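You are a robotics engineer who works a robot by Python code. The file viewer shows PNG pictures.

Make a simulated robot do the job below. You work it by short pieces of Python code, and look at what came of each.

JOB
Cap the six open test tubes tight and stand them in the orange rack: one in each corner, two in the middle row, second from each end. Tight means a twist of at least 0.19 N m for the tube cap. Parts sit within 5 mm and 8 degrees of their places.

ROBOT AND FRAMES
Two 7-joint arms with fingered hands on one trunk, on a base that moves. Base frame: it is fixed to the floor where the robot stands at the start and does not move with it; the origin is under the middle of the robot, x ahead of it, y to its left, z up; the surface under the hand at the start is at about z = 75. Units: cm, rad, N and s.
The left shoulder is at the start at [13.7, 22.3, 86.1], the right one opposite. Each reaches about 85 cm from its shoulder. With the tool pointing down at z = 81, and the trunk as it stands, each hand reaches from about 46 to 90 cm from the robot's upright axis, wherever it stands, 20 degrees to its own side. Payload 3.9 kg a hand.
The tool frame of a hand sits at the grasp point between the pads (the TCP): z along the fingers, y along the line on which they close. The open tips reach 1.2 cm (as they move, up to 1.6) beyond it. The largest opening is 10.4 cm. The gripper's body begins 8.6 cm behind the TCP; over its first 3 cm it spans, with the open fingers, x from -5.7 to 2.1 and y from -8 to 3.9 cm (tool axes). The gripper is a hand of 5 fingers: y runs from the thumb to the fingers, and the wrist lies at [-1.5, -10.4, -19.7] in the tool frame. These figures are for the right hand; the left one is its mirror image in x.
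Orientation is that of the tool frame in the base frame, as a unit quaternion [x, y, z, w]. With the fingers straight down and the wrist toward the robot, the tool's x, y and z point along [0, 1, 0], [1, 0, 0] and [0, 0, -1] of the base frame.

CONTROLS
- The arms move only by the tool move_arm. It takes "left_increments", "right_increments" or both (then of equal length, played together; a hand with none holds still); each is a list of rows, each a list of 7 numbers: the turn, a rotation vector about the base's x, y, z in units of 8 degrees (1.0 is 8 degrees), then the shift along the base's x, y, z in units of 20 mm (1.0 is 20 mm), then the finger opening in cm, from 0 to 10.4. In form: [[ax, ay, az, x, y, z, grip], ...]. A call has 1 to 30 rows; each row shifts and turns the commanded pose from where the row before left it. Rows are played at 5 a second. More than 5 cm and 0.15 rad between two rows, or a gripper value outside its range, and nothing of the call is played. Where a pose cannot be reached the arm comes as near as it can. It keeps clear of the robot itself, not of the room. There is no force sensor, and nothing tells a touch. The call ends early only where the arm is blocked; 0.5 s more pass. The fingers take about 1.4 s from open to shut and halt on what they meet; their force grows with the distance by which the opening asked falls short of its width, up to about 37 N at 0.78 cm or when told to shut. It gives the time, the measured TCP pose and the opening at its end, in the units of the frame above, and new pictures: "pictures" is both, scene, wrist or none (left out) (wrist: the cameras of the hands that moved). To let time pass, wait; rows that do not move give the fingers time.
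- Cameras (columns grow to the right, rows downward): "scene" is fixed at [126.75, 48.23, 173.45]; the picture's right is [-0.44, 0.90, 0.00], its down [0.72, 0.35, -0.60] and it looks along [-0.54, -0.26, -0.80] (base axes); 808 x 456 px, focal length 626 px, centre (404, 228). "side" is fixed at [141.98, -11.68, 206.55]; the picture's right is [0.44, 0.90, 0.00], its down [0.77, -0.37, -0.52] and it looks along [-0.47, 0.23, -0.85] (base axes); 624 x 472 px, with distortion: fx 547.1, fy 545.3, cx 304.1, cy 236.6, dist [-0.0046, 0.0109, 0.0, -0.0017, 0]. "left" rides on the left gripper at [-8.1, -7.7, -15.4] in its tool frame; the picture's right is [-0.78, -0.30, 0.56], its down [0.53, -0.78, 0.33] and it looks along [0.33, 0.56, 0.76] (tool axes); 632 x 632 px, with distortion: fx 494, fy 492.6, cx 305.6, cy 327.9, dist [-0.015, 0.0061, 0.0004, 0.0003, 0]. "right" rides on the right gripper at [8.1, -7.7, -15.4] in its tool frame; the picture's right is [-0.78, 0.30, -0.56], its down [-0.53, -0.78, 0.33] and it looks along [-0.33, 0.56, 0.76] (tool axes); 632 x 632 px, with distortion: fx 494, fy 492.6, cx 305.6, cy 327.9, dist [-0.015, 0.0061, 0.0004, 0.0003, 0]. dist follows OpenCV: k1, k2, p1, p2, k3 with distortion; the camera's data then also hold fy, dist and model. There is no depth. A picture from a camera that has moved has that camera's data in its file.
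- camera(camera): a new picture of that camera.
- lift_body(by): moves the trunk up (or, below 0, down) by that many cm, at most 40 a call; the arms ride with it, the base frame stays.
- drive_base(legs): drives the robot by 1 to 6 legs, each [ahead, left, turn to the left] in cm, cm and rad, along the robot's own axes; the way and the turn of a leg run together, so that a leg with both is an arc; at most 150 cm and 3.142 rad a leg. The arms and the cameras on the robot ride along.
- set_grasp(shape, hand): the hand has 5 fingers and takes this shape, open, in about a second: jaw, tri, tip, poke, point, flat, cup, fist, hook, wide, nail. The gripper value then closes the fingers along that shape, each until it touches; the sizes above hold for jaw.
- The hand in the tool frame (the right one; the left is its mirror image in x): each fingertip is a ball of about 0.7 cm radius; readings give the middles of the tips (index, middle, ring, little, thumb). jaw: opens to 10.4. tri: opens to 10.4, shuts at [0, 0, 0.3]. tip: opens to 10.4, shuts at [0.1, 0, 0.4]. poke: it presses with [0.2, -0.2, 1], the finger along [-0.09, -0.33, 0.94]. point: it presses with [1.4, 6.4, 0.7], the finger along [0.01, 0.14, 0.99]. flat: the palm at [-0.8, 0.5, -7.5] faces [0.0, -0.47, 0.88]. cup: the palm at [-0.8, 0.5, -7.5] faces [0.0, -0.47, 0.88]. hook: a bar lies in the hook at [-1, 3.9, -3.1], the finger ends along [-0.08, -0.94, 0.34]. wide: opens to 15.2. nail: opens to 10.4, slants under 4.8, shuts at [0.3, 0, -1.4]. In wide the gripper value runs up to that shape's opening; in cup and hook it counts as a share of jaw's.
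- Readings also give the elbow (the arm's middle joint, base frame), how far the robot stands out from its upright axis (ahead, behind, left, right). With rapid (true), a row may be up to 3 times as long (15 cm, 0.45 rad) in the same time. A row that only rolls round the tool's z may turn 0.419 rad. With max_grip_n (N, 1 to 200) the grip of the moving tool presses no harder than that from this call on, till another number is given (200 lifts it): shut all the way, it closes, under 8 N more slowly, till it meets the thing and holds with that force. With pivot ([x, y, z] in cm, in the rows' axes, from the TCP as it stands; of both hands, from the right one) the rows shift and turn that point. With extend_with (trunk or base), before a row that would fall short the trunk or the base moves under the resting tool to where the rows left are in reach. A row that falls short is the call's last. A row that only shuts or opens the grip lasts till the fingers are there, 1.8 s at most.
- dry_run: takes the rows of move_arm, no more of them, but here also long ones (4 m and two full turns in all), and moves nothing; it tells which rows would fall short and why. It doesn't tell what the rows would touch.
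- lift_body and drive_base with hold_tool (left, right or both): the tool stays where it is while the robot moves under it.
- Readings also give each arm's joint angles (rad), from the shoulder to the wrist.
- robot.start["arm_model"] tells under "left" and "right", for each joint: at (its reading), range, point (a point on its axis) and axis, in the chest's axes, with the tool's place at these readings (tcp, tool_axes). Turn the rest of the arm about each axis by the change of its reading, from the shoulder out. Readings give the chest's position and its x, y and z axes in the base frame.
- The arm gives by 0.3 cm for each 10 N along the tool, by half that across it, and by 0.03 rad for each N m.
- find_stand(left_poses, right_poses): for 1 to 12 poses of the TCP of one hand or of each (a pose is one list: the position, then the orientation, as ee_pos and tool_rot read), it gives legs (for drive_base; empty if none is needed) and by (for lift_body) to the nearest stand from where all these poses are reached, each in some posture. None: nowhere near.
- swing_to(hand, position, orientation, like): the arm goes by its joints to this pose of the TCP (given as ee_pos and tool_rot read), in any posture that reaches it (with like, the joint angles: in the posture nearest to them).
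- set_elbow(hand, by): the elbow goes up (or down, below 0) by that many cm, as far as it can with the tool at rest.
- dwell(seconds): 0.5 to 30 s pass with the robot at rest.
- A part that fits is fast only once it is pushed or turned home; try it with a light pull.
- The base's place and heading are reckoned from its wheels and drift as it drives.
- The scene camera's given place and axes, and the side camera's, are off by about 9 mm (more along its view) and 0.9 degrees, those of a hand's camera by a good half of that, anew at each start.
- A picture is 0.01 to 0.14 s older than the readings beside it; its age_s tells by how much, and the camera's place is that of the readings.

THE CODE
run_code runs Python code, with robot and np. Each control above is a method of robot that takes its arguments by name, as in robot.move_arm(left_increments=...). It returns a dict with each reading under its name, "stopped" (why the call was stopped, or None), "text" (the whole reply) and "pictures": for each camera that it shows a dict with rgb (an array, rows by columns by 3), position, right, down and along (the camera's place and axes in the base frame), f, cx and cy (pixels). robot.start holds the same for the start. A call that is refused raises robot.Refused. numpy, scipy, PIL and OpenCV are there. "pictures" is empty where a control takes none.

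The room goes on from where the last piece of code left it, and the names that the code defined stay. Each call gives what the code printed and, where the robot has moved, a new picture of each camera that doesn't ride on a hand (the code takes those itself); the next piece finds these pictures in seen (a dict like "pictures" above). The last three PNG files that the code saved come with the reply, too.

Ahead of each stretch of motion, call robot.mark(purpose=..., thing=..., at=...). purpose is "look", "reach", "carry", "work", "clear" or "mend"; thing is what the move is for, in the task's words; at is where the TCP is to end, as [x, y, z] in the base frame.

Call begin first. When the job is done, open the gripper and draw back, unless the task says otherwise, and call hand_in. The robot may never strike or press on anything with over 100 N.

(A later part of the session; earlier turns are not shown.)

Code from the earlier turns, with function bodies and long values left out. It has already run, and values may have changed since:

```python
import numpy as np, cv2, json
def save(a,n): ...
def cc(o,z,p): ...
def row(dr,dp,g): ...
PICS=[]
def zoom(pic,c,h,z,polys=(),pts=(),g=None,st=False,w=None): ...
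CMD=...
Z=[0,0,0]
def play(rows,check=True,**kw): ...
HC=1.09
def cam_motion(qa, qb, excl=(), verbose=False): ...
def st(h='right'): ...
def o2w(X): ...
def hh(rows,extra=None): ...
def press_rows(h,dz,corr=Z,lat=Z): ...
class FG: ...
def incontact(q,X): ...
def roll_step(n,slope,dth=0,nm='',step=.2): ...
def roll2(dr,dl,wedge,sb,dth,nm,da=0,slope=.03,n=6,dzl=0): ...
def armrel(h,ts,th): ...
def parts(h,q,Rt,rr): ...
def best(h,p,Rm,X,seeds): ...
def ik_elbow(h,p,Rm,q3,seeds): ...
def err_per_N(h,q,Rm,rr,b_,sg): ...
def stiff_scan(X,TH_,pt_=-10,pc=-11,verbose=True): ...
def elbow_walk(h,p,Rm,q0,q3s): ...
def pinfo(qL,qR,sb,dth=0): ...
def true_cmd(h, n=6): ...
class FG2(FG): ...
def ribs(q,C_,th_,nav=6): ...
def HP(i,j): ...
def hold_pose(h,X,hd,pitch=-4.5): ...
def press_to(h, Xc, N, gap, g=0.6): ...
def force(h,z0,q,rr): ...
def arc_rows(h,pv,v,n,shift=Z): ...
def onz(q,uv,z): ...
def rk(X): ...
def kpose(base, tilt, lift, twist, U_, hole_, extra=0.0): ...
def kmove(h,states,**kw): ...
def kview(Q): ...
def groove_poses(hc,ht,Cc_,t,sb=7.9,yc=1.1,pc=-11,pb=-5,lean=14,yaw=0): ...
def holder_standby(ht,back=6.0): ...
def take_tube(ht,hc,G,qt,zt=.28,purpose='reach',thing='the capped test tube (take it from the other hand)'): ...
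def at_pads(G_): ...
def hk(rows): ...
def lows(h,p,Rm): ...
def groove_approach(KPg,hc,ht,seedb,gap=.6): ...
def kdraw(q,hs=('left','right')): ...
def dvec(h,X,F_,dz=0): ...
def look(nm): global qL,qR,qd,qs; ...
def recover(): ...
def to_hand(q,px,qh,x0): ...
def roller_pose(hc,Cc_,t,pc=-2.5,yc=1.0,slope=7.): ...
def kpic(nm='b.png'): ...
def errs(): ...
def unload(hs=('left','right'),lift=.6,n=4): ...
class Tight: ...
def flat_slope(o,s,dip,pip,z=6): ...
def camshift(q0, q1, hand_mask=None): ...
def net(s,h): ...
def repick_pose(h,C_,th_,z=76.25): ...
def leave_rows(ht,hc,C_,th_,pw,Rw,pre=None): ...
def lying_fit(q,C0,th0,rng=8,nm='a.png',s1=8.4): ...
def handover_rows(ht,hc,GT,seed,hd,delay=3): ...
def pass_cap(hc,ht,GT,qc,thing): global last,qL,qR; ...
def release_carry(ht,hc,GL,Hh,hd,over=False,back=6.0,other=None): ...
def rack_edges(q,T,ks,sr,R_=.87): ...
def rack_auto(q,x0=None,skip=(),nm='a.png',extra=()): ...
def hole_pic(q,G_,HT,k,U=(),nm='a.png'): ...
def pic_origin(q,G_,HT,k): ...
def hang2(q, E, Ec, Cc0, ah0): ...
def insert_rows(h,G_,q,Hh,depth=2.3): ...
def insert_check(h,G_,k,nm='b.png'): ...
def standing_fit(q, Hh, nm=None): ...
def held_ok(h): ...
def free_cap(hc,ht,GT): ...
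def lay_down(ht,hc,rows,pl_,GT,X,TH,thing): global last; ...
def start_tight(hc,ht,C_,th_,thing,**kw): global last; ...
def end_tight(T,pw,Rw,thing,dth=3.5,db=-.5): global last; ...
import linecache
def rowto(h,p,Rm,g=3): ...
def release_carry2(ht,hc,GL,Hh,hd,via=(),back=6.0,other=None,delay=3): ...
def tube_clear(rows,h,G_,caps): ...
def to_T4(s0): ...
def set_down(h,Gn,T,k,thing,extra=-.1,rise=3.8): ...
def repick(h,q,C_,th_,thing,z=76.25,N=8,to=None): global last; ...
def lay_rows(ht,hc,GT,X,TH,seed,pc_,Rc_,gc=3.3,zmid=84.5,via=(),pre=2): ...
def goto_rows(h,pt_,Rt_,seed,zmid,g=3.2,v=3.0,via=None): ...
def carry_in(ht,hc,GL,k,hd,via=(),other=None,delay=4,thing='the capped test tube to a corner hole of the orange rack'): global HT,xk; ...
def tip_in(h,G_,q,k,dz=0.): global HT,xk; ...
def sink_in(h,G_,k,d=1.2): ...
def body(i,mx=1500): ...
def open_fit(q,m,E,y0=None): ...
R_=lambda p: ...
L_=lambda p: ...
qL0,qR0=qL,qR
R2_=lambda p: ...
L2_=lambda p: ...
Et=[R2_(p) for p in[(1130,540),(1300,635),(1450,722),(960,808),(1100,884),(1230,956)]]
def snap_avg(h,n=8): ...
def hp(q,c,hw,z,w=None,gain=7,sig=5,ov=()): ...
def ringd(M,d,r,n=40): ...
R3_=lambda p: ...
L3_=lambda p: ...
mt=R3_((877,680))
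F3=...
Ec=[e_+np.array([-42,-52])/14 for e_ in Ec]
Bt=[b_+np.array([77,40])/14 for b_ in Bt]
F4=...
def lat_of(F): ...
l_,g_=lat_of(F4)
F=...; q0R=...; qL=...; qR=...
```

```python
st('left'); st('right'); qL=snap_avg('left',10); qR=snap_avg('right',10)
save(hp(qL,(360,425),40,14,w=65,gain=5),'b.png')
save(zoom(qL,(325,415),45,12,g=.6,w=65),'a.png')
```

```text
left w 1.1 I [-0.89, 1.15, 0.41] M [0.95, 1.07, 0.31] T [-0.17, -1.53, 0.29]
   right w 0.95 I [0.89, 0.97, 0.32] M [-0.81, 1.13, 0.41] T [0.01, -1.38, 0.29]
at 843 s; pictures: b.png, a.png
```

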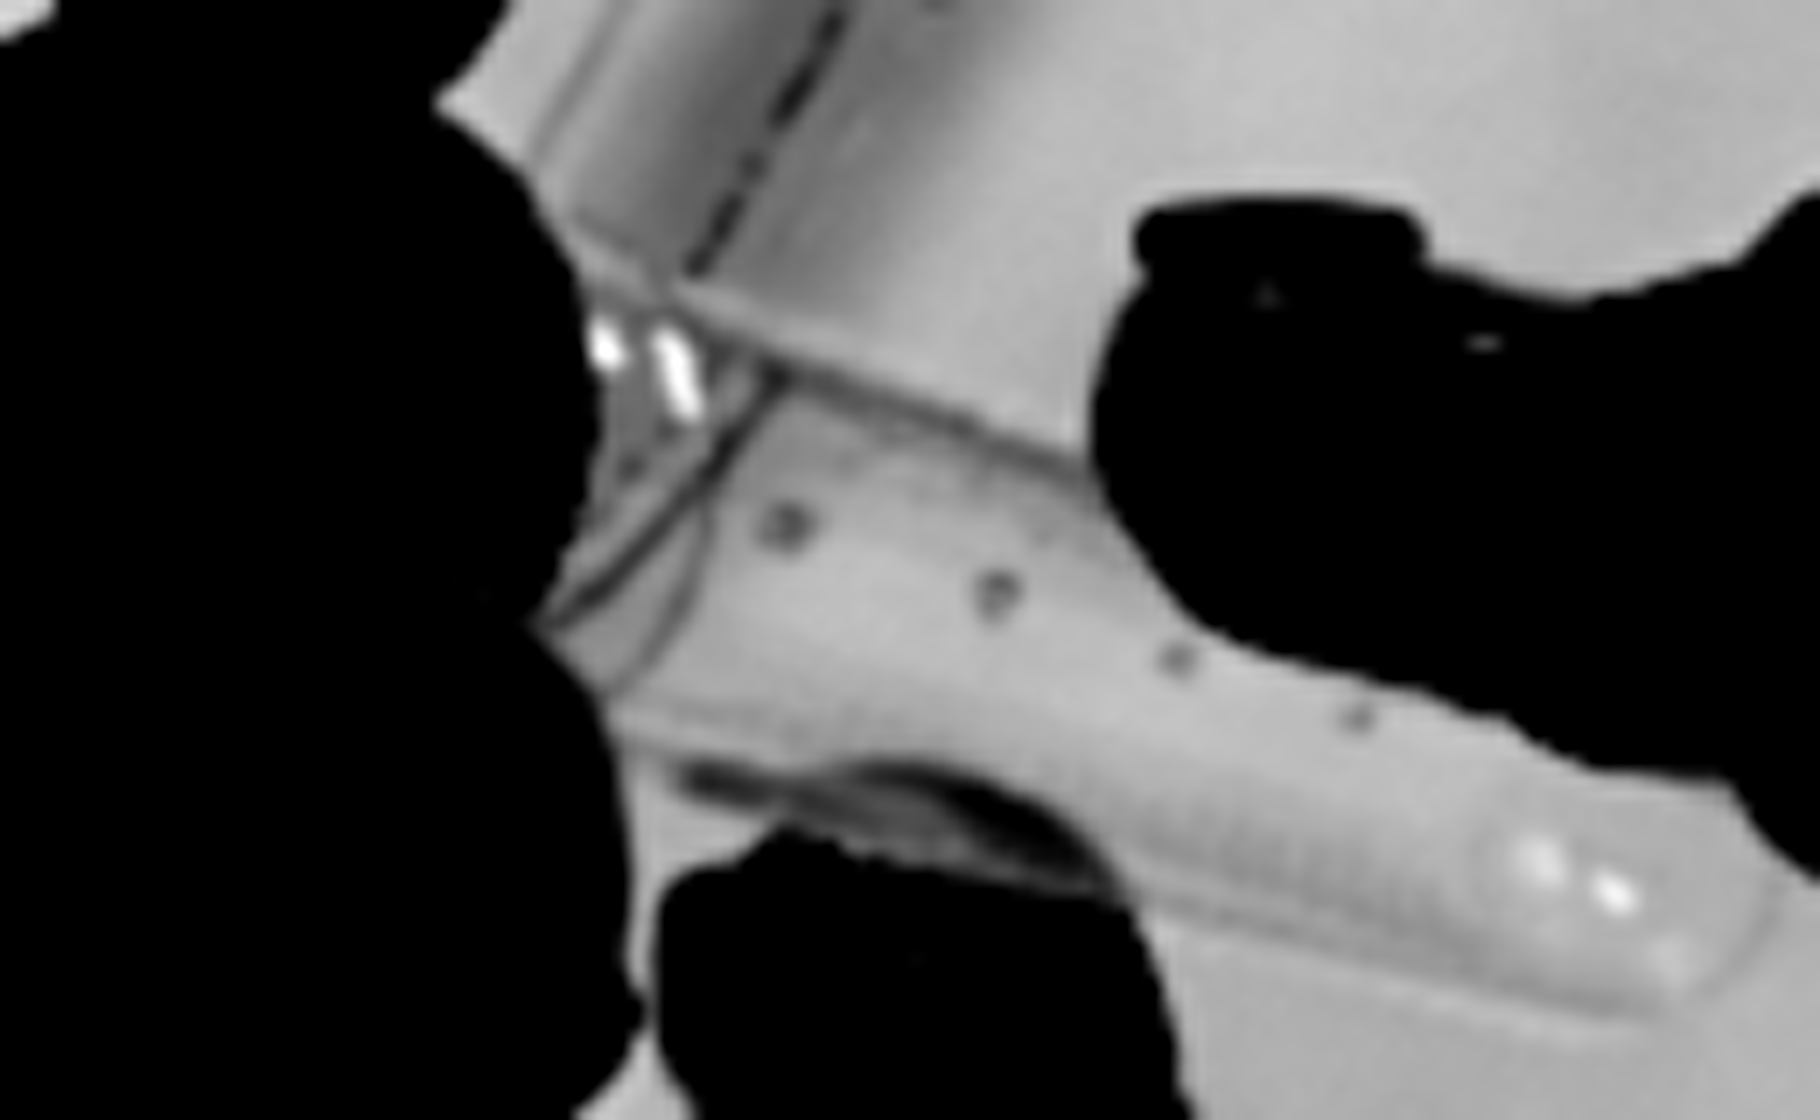

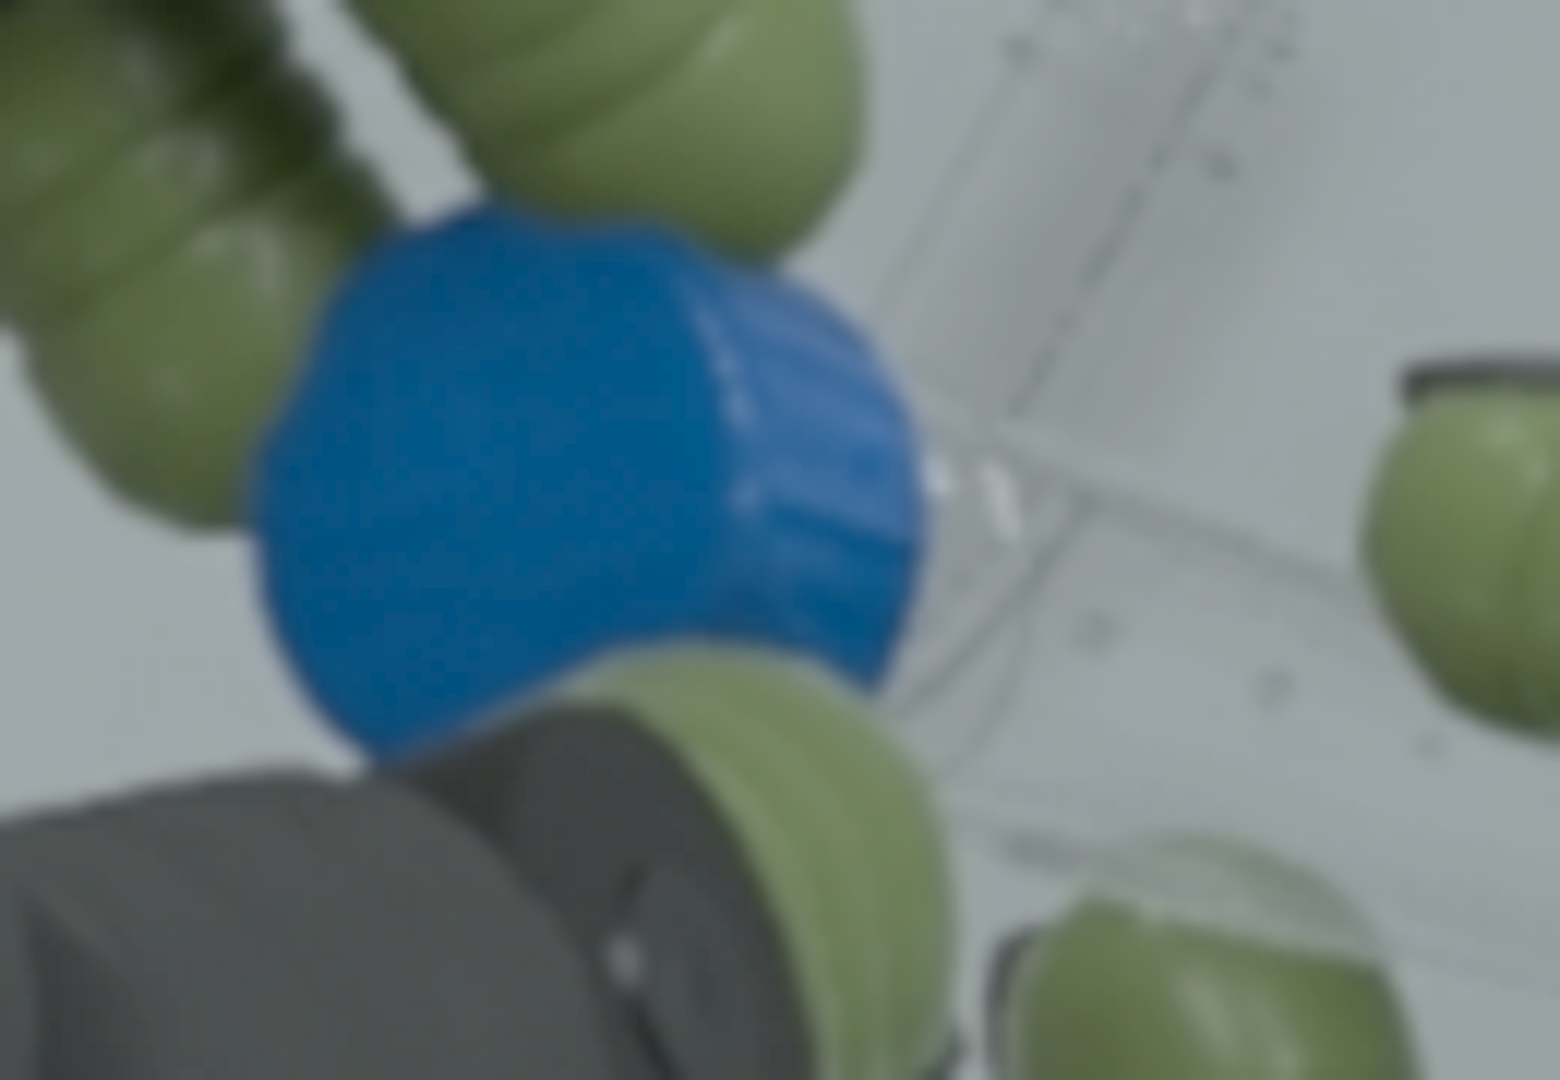

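```python
ids=[q_['id'] for q_ in PICS[-40:] if q_['name']=='left']; print(ids,qL0['id'])
L_=lambda p:cc((290,385),10,p)
save(hp(qL0,(360,430),40,14,w=65,gain=5),'a.png')
```

```text
[698, 705, 706, 708, 710, 711, 713, 714, 717, 719, 720, 722, 724, 726, 728, 730, 732, 734, 736] 720
at 843 s; pictures: a.png
```

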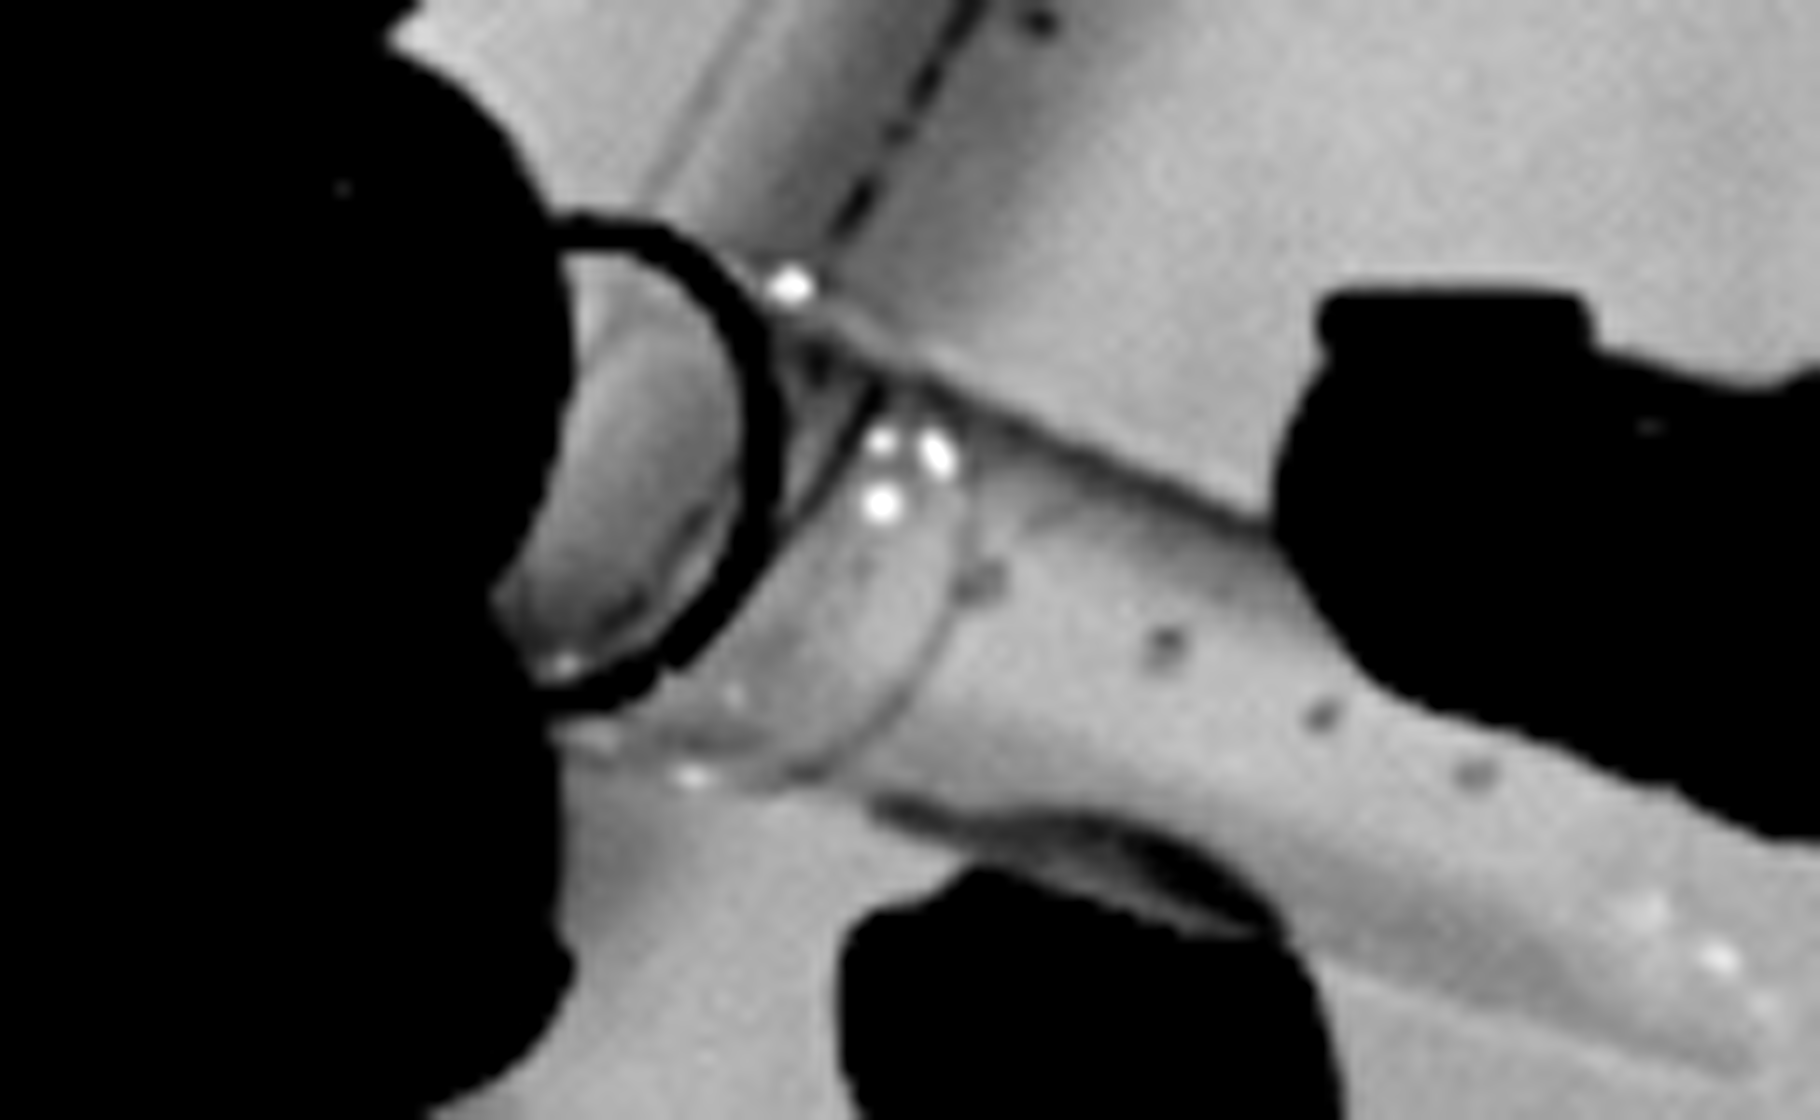

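```python
s_=''.join(linecache.getlines('pair3src'))
s_=s_.replace('def pair3(','def pair4(').replace('rs=.02)','rs=.02,Kc=None,ks=(1.1,.8),kp=(.01,.005))').replace("        return np.concatenate(r)","        r.append((x[19:21]-ks)/np.array(kp))\n        if Kc is not None: r.append(ring_res(c2,M-d*x[19],d,x[20],np.array(Kc))/.5)\n        return np.concatenate(r)")
s_=s_.replace('np.zeros(8),r0]','np.zeros(8),r0,ks]').replace('.3,.3,.02])','.3,.3,.02,.05,.02])').replace('np.zeros((3,19))','np.zeros((3,21))').replace("+[hull(sil(cam,C,a))]","+[hull(sil(cam,C,a)),proj(cam,ringd(M-d*s.x[19],d,s.x[20]))]")
exec(s_); linecache.cache['pair4src']=(len(s_),None,s_.splitlines(True),'pair4src')
A_=lambda p:cc((295,390),14,p); R_=lambda p:cc((60,275),7,p)
Et0=[R_(p) for p in[(1250,613),(1400,700),(1520,772),(1100,832),(1250,925),(1420,1035)]]
Bt0=[R_(p) for p in[(757,268),(545,572),(360,462),(738,303),(632,478),(590,530),(450,520),(400,488),(720,232),(500,550)]]
Rr0=[A_(p) for p in[(590,232),(670,248),(735,310),(762,400),(760,500),(735,580),(690,640),(630,685),(560,700)]]
K0=[A_(p) for p in[(972,480),(966,550),(945,635),(915,690),(870,740),(810,775)]]
Ec0=[A_(p) for p in[(934,382),(1084,452),(1244,522),(877,818),(967,848),(1400,985),(1600,1045),(1730,1078)]]
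Fa=pair4(qR0,qL0,R_((930,584)),Et0,Ec0,Rc_=Rr0,M0=F['M'],d0=F['d'],dprior=.05,Cc0=(0.1,.1,.7),cprior=.1,Bt=Bt0,Mp=(.3,.2,.2),r0=.73,rs=.01,Kc=K0,kp=(.2,.05),nm='a.png')
```

```text
mouth [63.78 21.92 91.6 ] d [ 0.01 -0.    1.  ] | in hand [ 5.13 -0.12  0.79] [ 1.   -0.    0.02] 
cap [63.8  21.86 93.82] a [0.01 0.01 1.  ] [0.02 0.03] | in hand [0.12 0.12 0.69] [-0.    0.02 -1.  ] 
offset [ 0.1  -0.17 -0.08 -0.   -0.   -0.   -0.03 -0.06  0.73  1.09  0.81] rel sd [0.02 0.03 0.03] cost 18.8/104
rim gap 1.67 lateral [-0.01 -0.06 -0.  ] tilt deg 0.9
at 843 s; pictures: a.png
```

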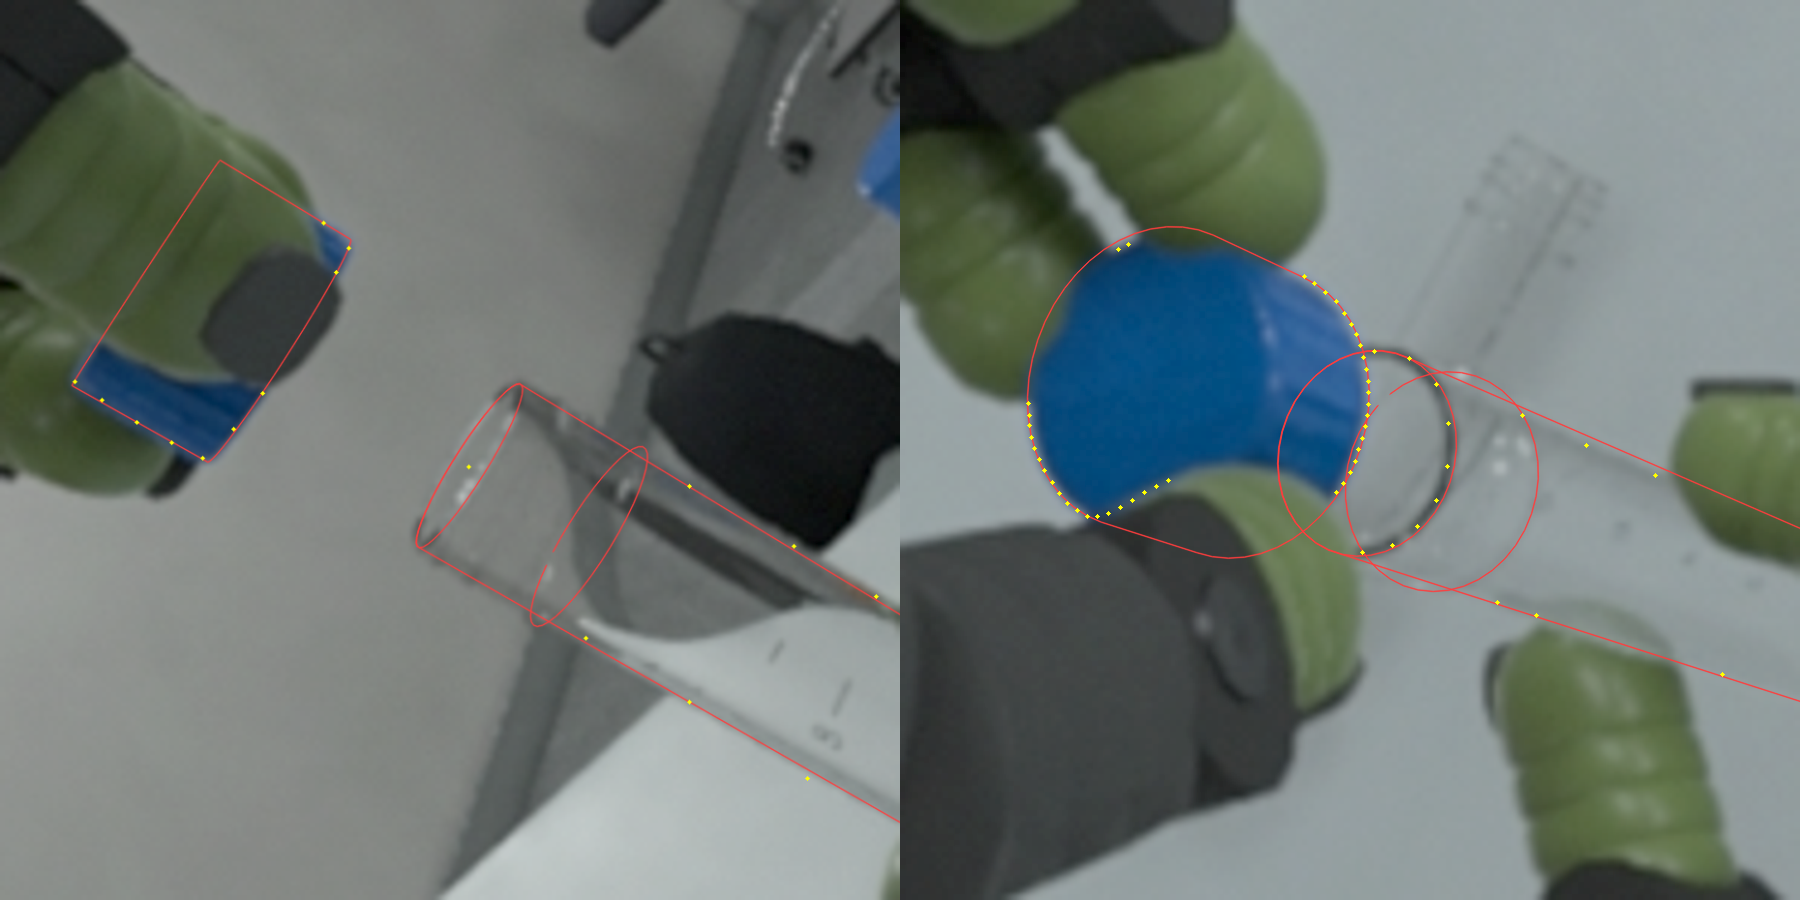

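```python
qL4,qR4=PICS[732],PICS[733]; print(qL4['name'],qR4['name'])
K4=[L3_(p) for p in[(722,570),(690,650),(650,700),(600,738),(570,750),(600,228),(660,268)]]
Fb=pair4(qR4,qL4,mt,Et,Ec,M0=F['M'],d0=F['d'],dprior=.02,Cc0=F['Cc'],cprior=.06,Bt=Bt,aprior=.05,Mp=(.1,.1,.1),r0=.73,rs=.01,Kc=K4,ks=(1.09,.81),nm='a.png')
K5=[L3_(p) for p in[(710,510),(700,570),(680,620),(645,670),(615,695),(585,218),(640,255)]]
Bt5=[R3_(p) for p in[(335,750),(715,985),(400,830),(550,912),(925,780),(850,878),(790,950),(395,590),(358,660)]]
Fc=pair4(qR,qL,mt+np.array([12,18])/14,[e_+np.array([6,10])/14 for e_ in Et],[e_+np.array([-13,-15])/14 for e_ in Ec],M0=F['M'],d0=F['d'],dprior=.02,Cc0=F['Cc'],cprior=.1,Bt=Bt5,aprior=.08,Mp=(.15,.1,.1),r0=.73,rs=.01,Kc=K5,ks=(1.09,.81),nm='b.png')
```

```text
left right
mouth [63.63 21.83 91.63] d [-0.02 -0.    1.  ] | in hand [ 5.1  -0.28  0.7 ] [ 1.   -0.03  0.01] 
cap [63.62 21.8  92.23] a [0.01 0.01 1.  ] [0.02 0.03] | in hand [0.11 0.13 0.73] [ 0.    0.02 -1.  ] 
offset [ 0.08 -0.15  0.04 -0.   -0.   -0.    0.1  -0.12  0.72  1.09  0.81] rel sd [0.02 0.03 0.03] cost 16.7/97
rim gap 0.05 lateral [-0.02 -0.03 -0.  ] tilt deg 2.0
mouth [63.58 21.85 91.51] d [-0.03 -0.    1.  ] | in hand [ 5.05 -0.3   0.72] [ 1.   -0.04  0.01] 
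cap [63.62 21.77 92.06] a [ 0.   -0.03  1.  ] [0.04 0.03] | in hand [0.06 0.13 0.72] [-0.   -0.02 -1.  ] 
offset [ 0.06 -0.14  0.08 -0.   -0.   -0.    0.11 -0.1   0.72  1.09  0.81] rel sd [0.02 0.03 0.03] cost 17.7/95
rim gap 0.01 lateral [ 0.04 -0.07  0.  ] tilt deg 2.1
at 843 s; pictures: a.png, b.png
```

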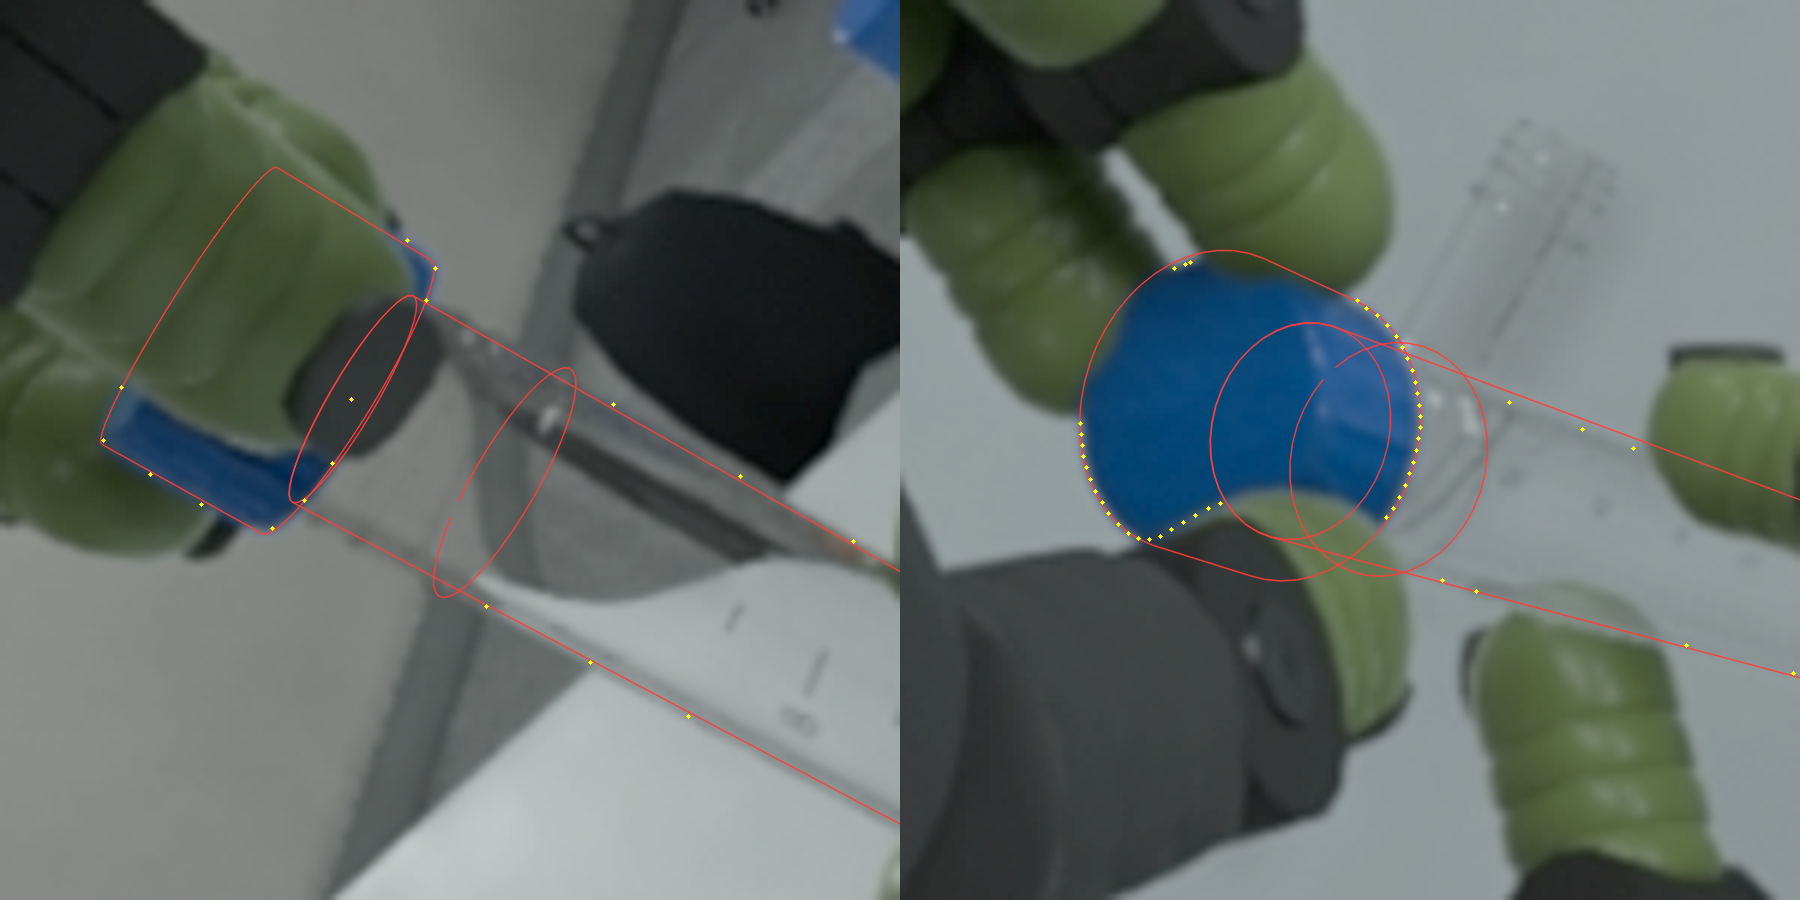

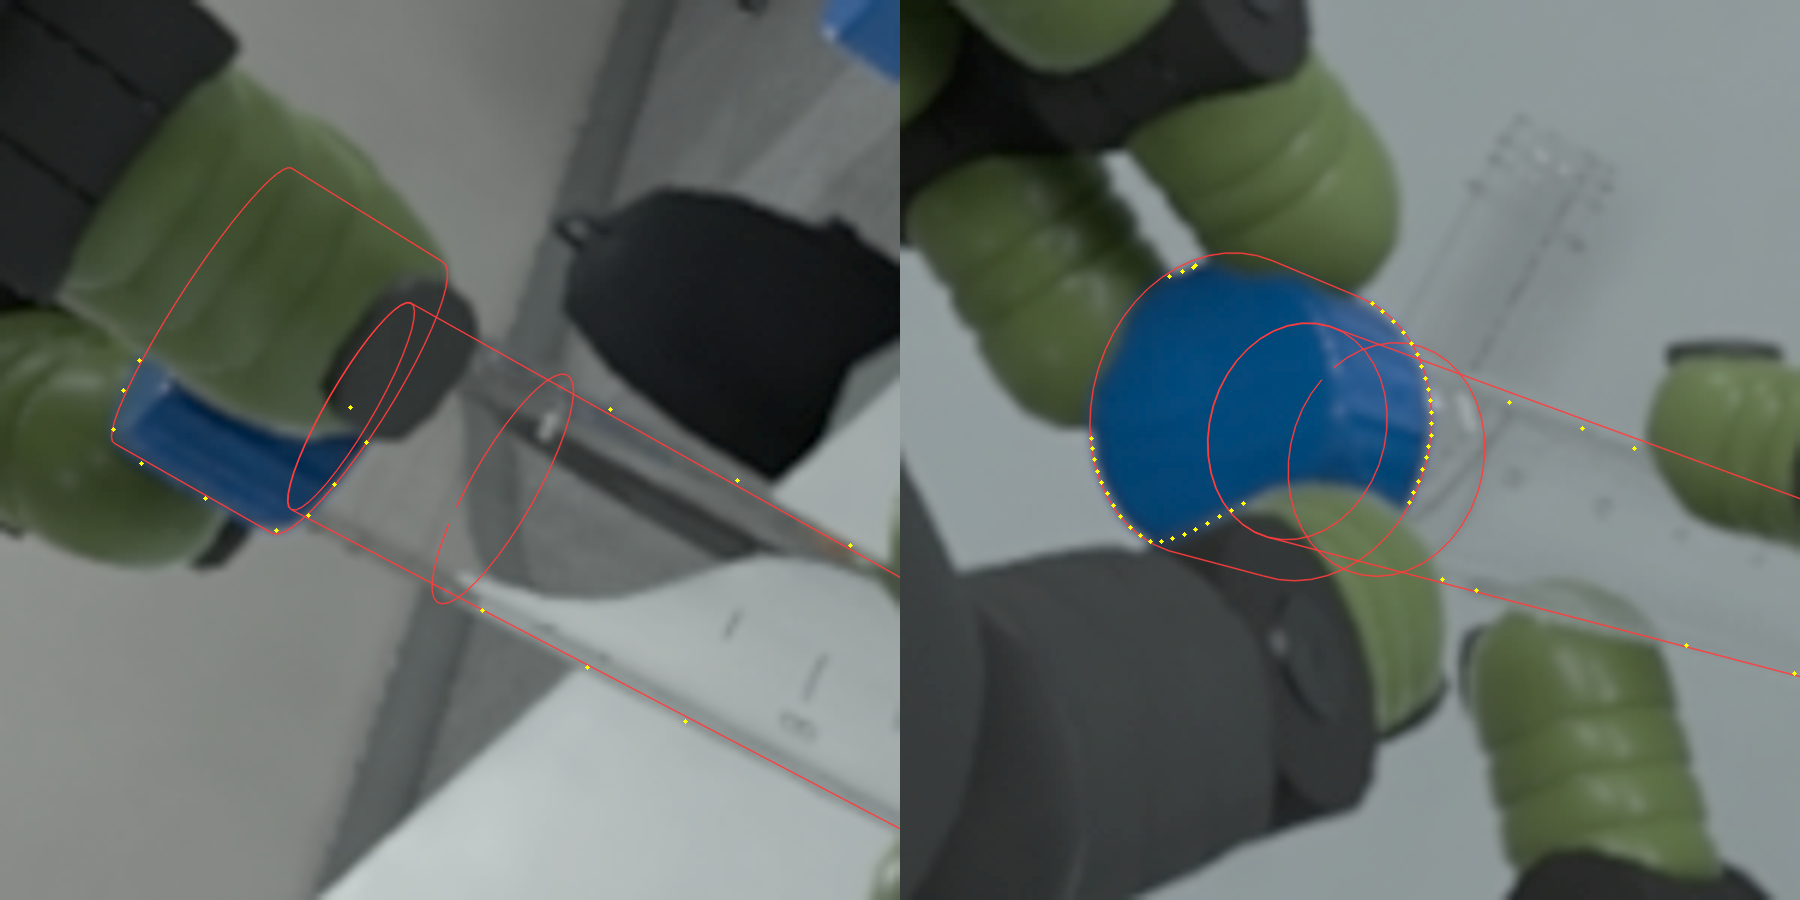

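```python
robot.mark(purpose='mend',thing='fourth cap: resting on the rim, slide it to the centre',at=[float(v) for v in CMD['left'][0]+[-.06,.12,0]])
q1R=qR
play({'left':[row(Z,np.array([-.03,.06,.02]),0),row(Z,np.array([-.03,.06,.02]),0)]},free=False)
qL=snap_avg('left',6); qR=snap_avg('right',6); print(cam_motion(q0R,qR),cam_motion(q1R,qR)); st('left'); st('right')
save(zoom(qR,(195,355),42,14,g=.7,w=65),'a.png'); save(hp(qL,(360,425),40,14,w=65,gain=5),'b.png')
```

```text
left err [0.07 0.01 0.07] [-0.  0. -0.]
[-0.74 -0.3   0.35 -0.17 -0.14 -0.39] [ 0.55 -0.7   0.14  0.04  0.07  0.3 ]
   left w 1.14 I [-0.77, 1.11, 0.38] M [0.91, 1.22, 0.37] T [-0.17, -1.53, 0.29]
   right w 0.95 I [0.81, 0.97, 0.42] M [-0.81, 1.13, 0.41] T [0.01, -1.38, 0.29]
at 844 s; pictures: scene, side, a.png, b.png
```

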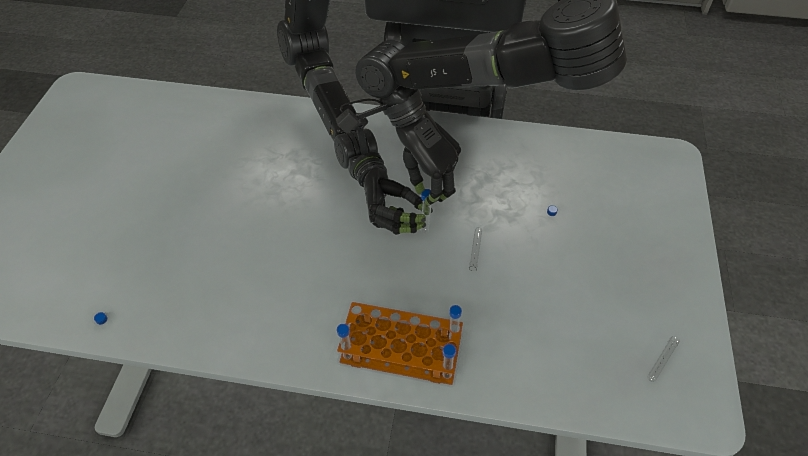

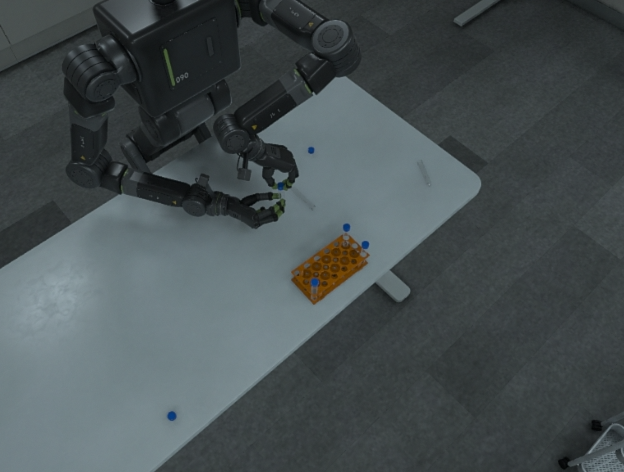

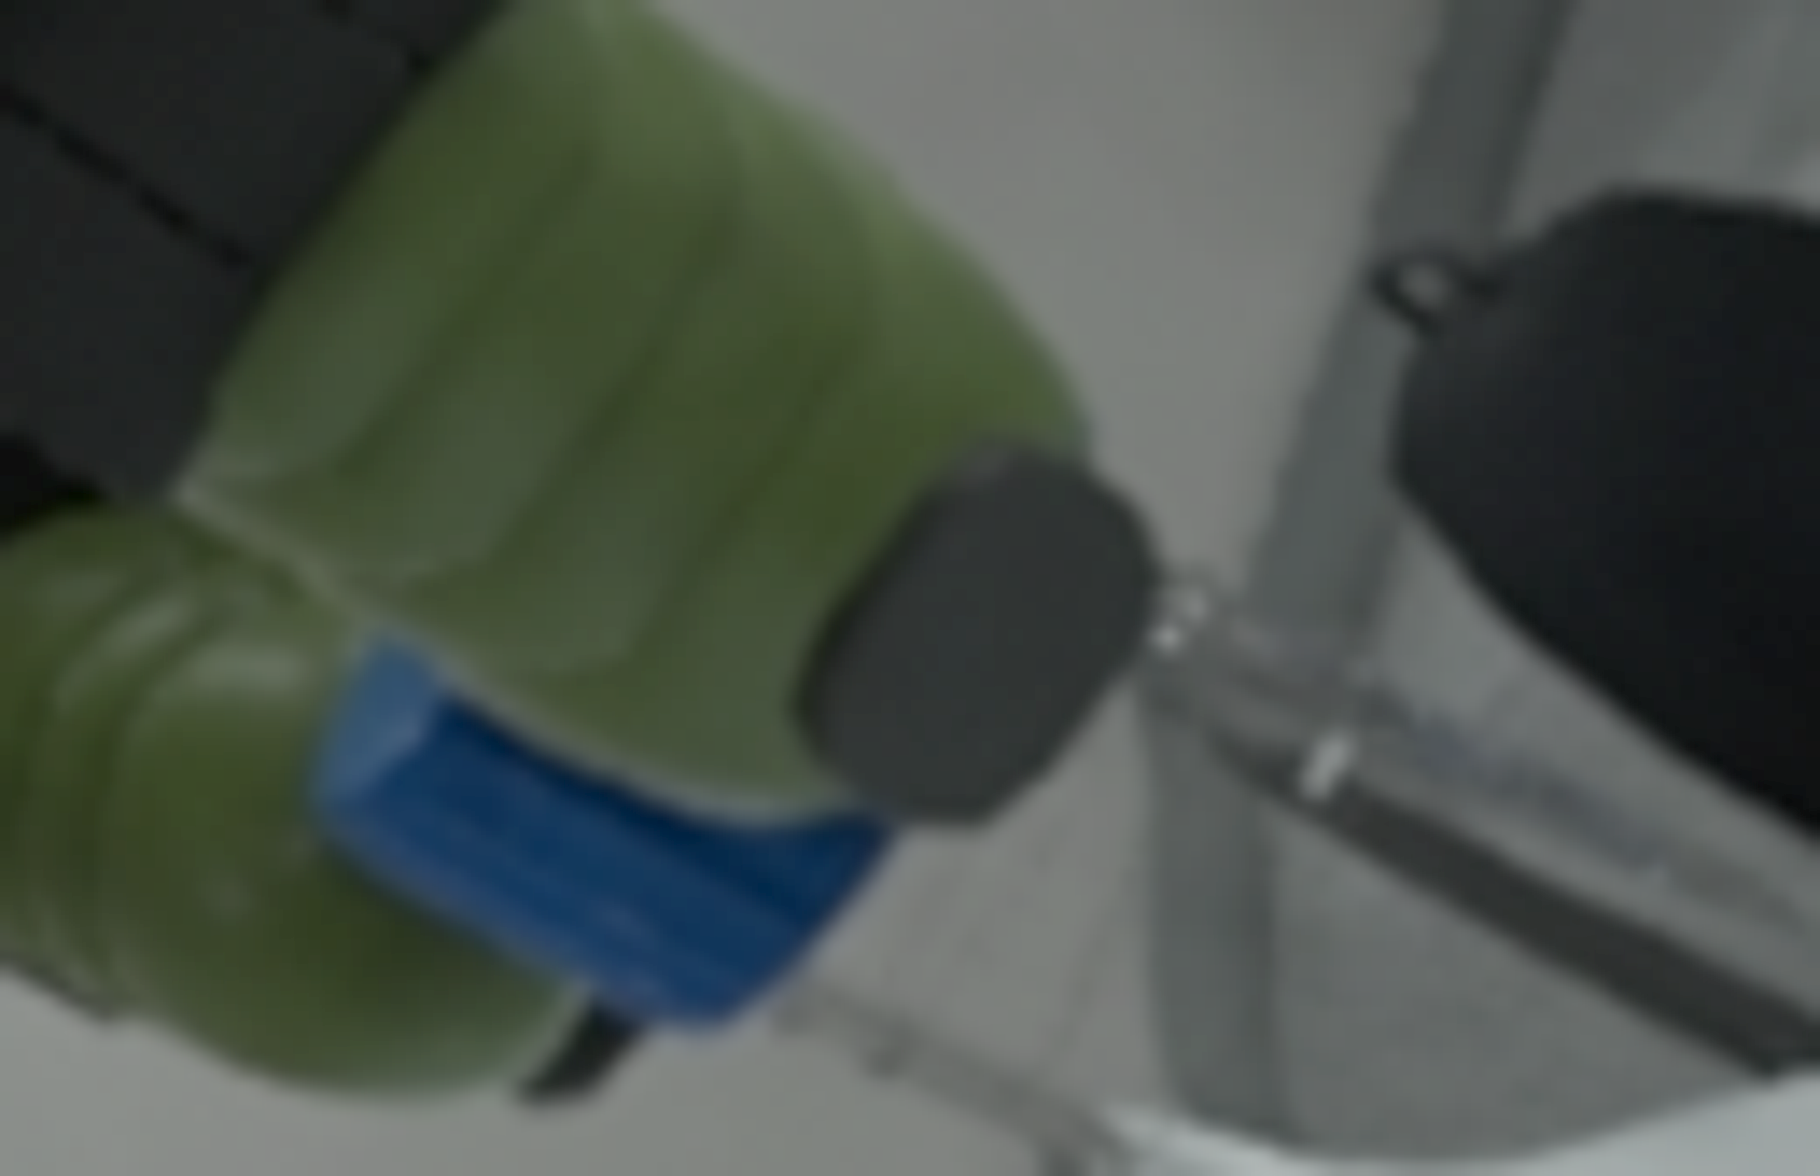

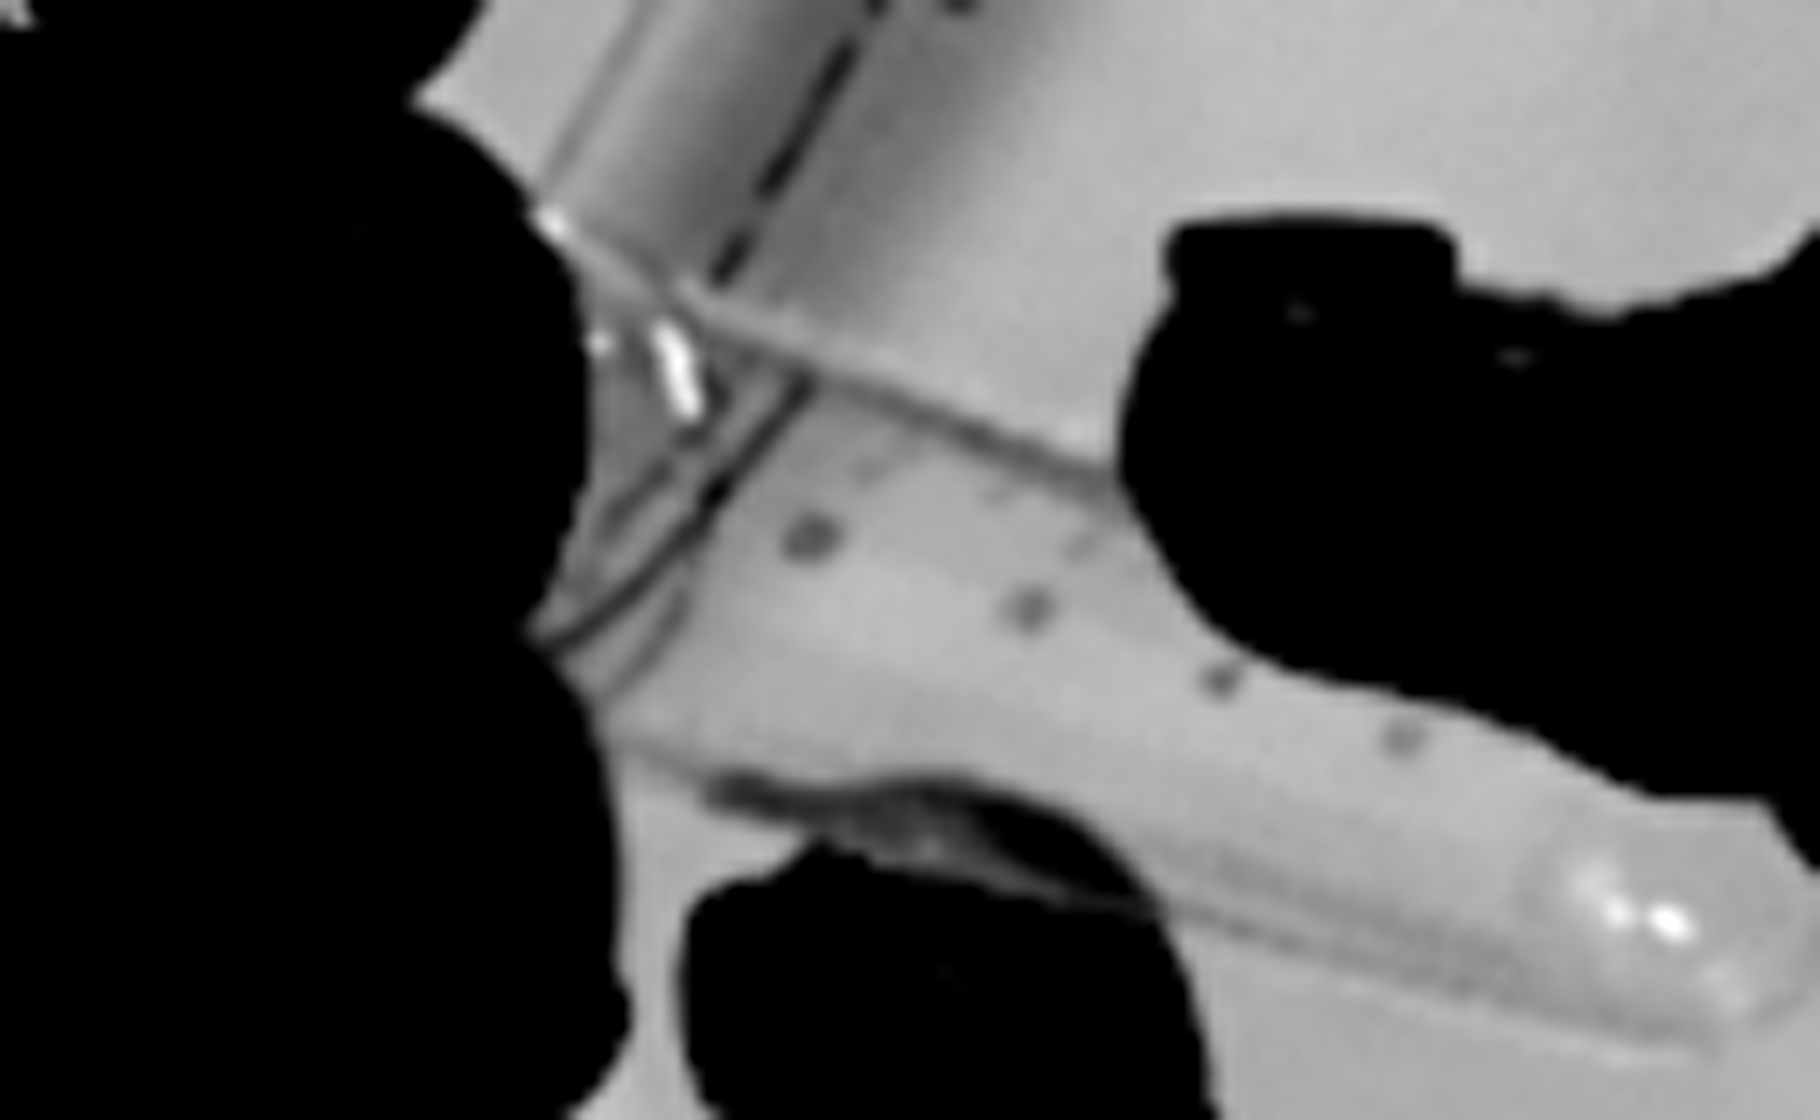

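```python
play({'left':[row(Z,np.array([0,0,.3]),0),row(Z,np.array([-.02,.03,.3]),0),row(Z,np.array([0,0,-.12]),0)]},free=False)
qL=snap_avg('left',8); qR=snap_avg('right',8); st('left'); st('right')
save(zoom(qR,(195,355),42,14,g=.7,w=65),'a.png'); save(hp(qL,(360,425),40,14,w=65,gain=5),'b.png')
```

```text
left err [-0.    0.1   0.03] [-0.  0. -0.]
   left w 1.17 I [-0.77, 1.11, 0.38] M [0.91, 1.22, 0.37] T [0.02, -1.48, 0.29]
   right w 0.96 I [0.96, 1.07, 0.37] M [-0.81, 1.13, 0.41] T [0.11, -1.41, 0.27]
at 845 s; pictures: scene, side, a.png, b.png
```

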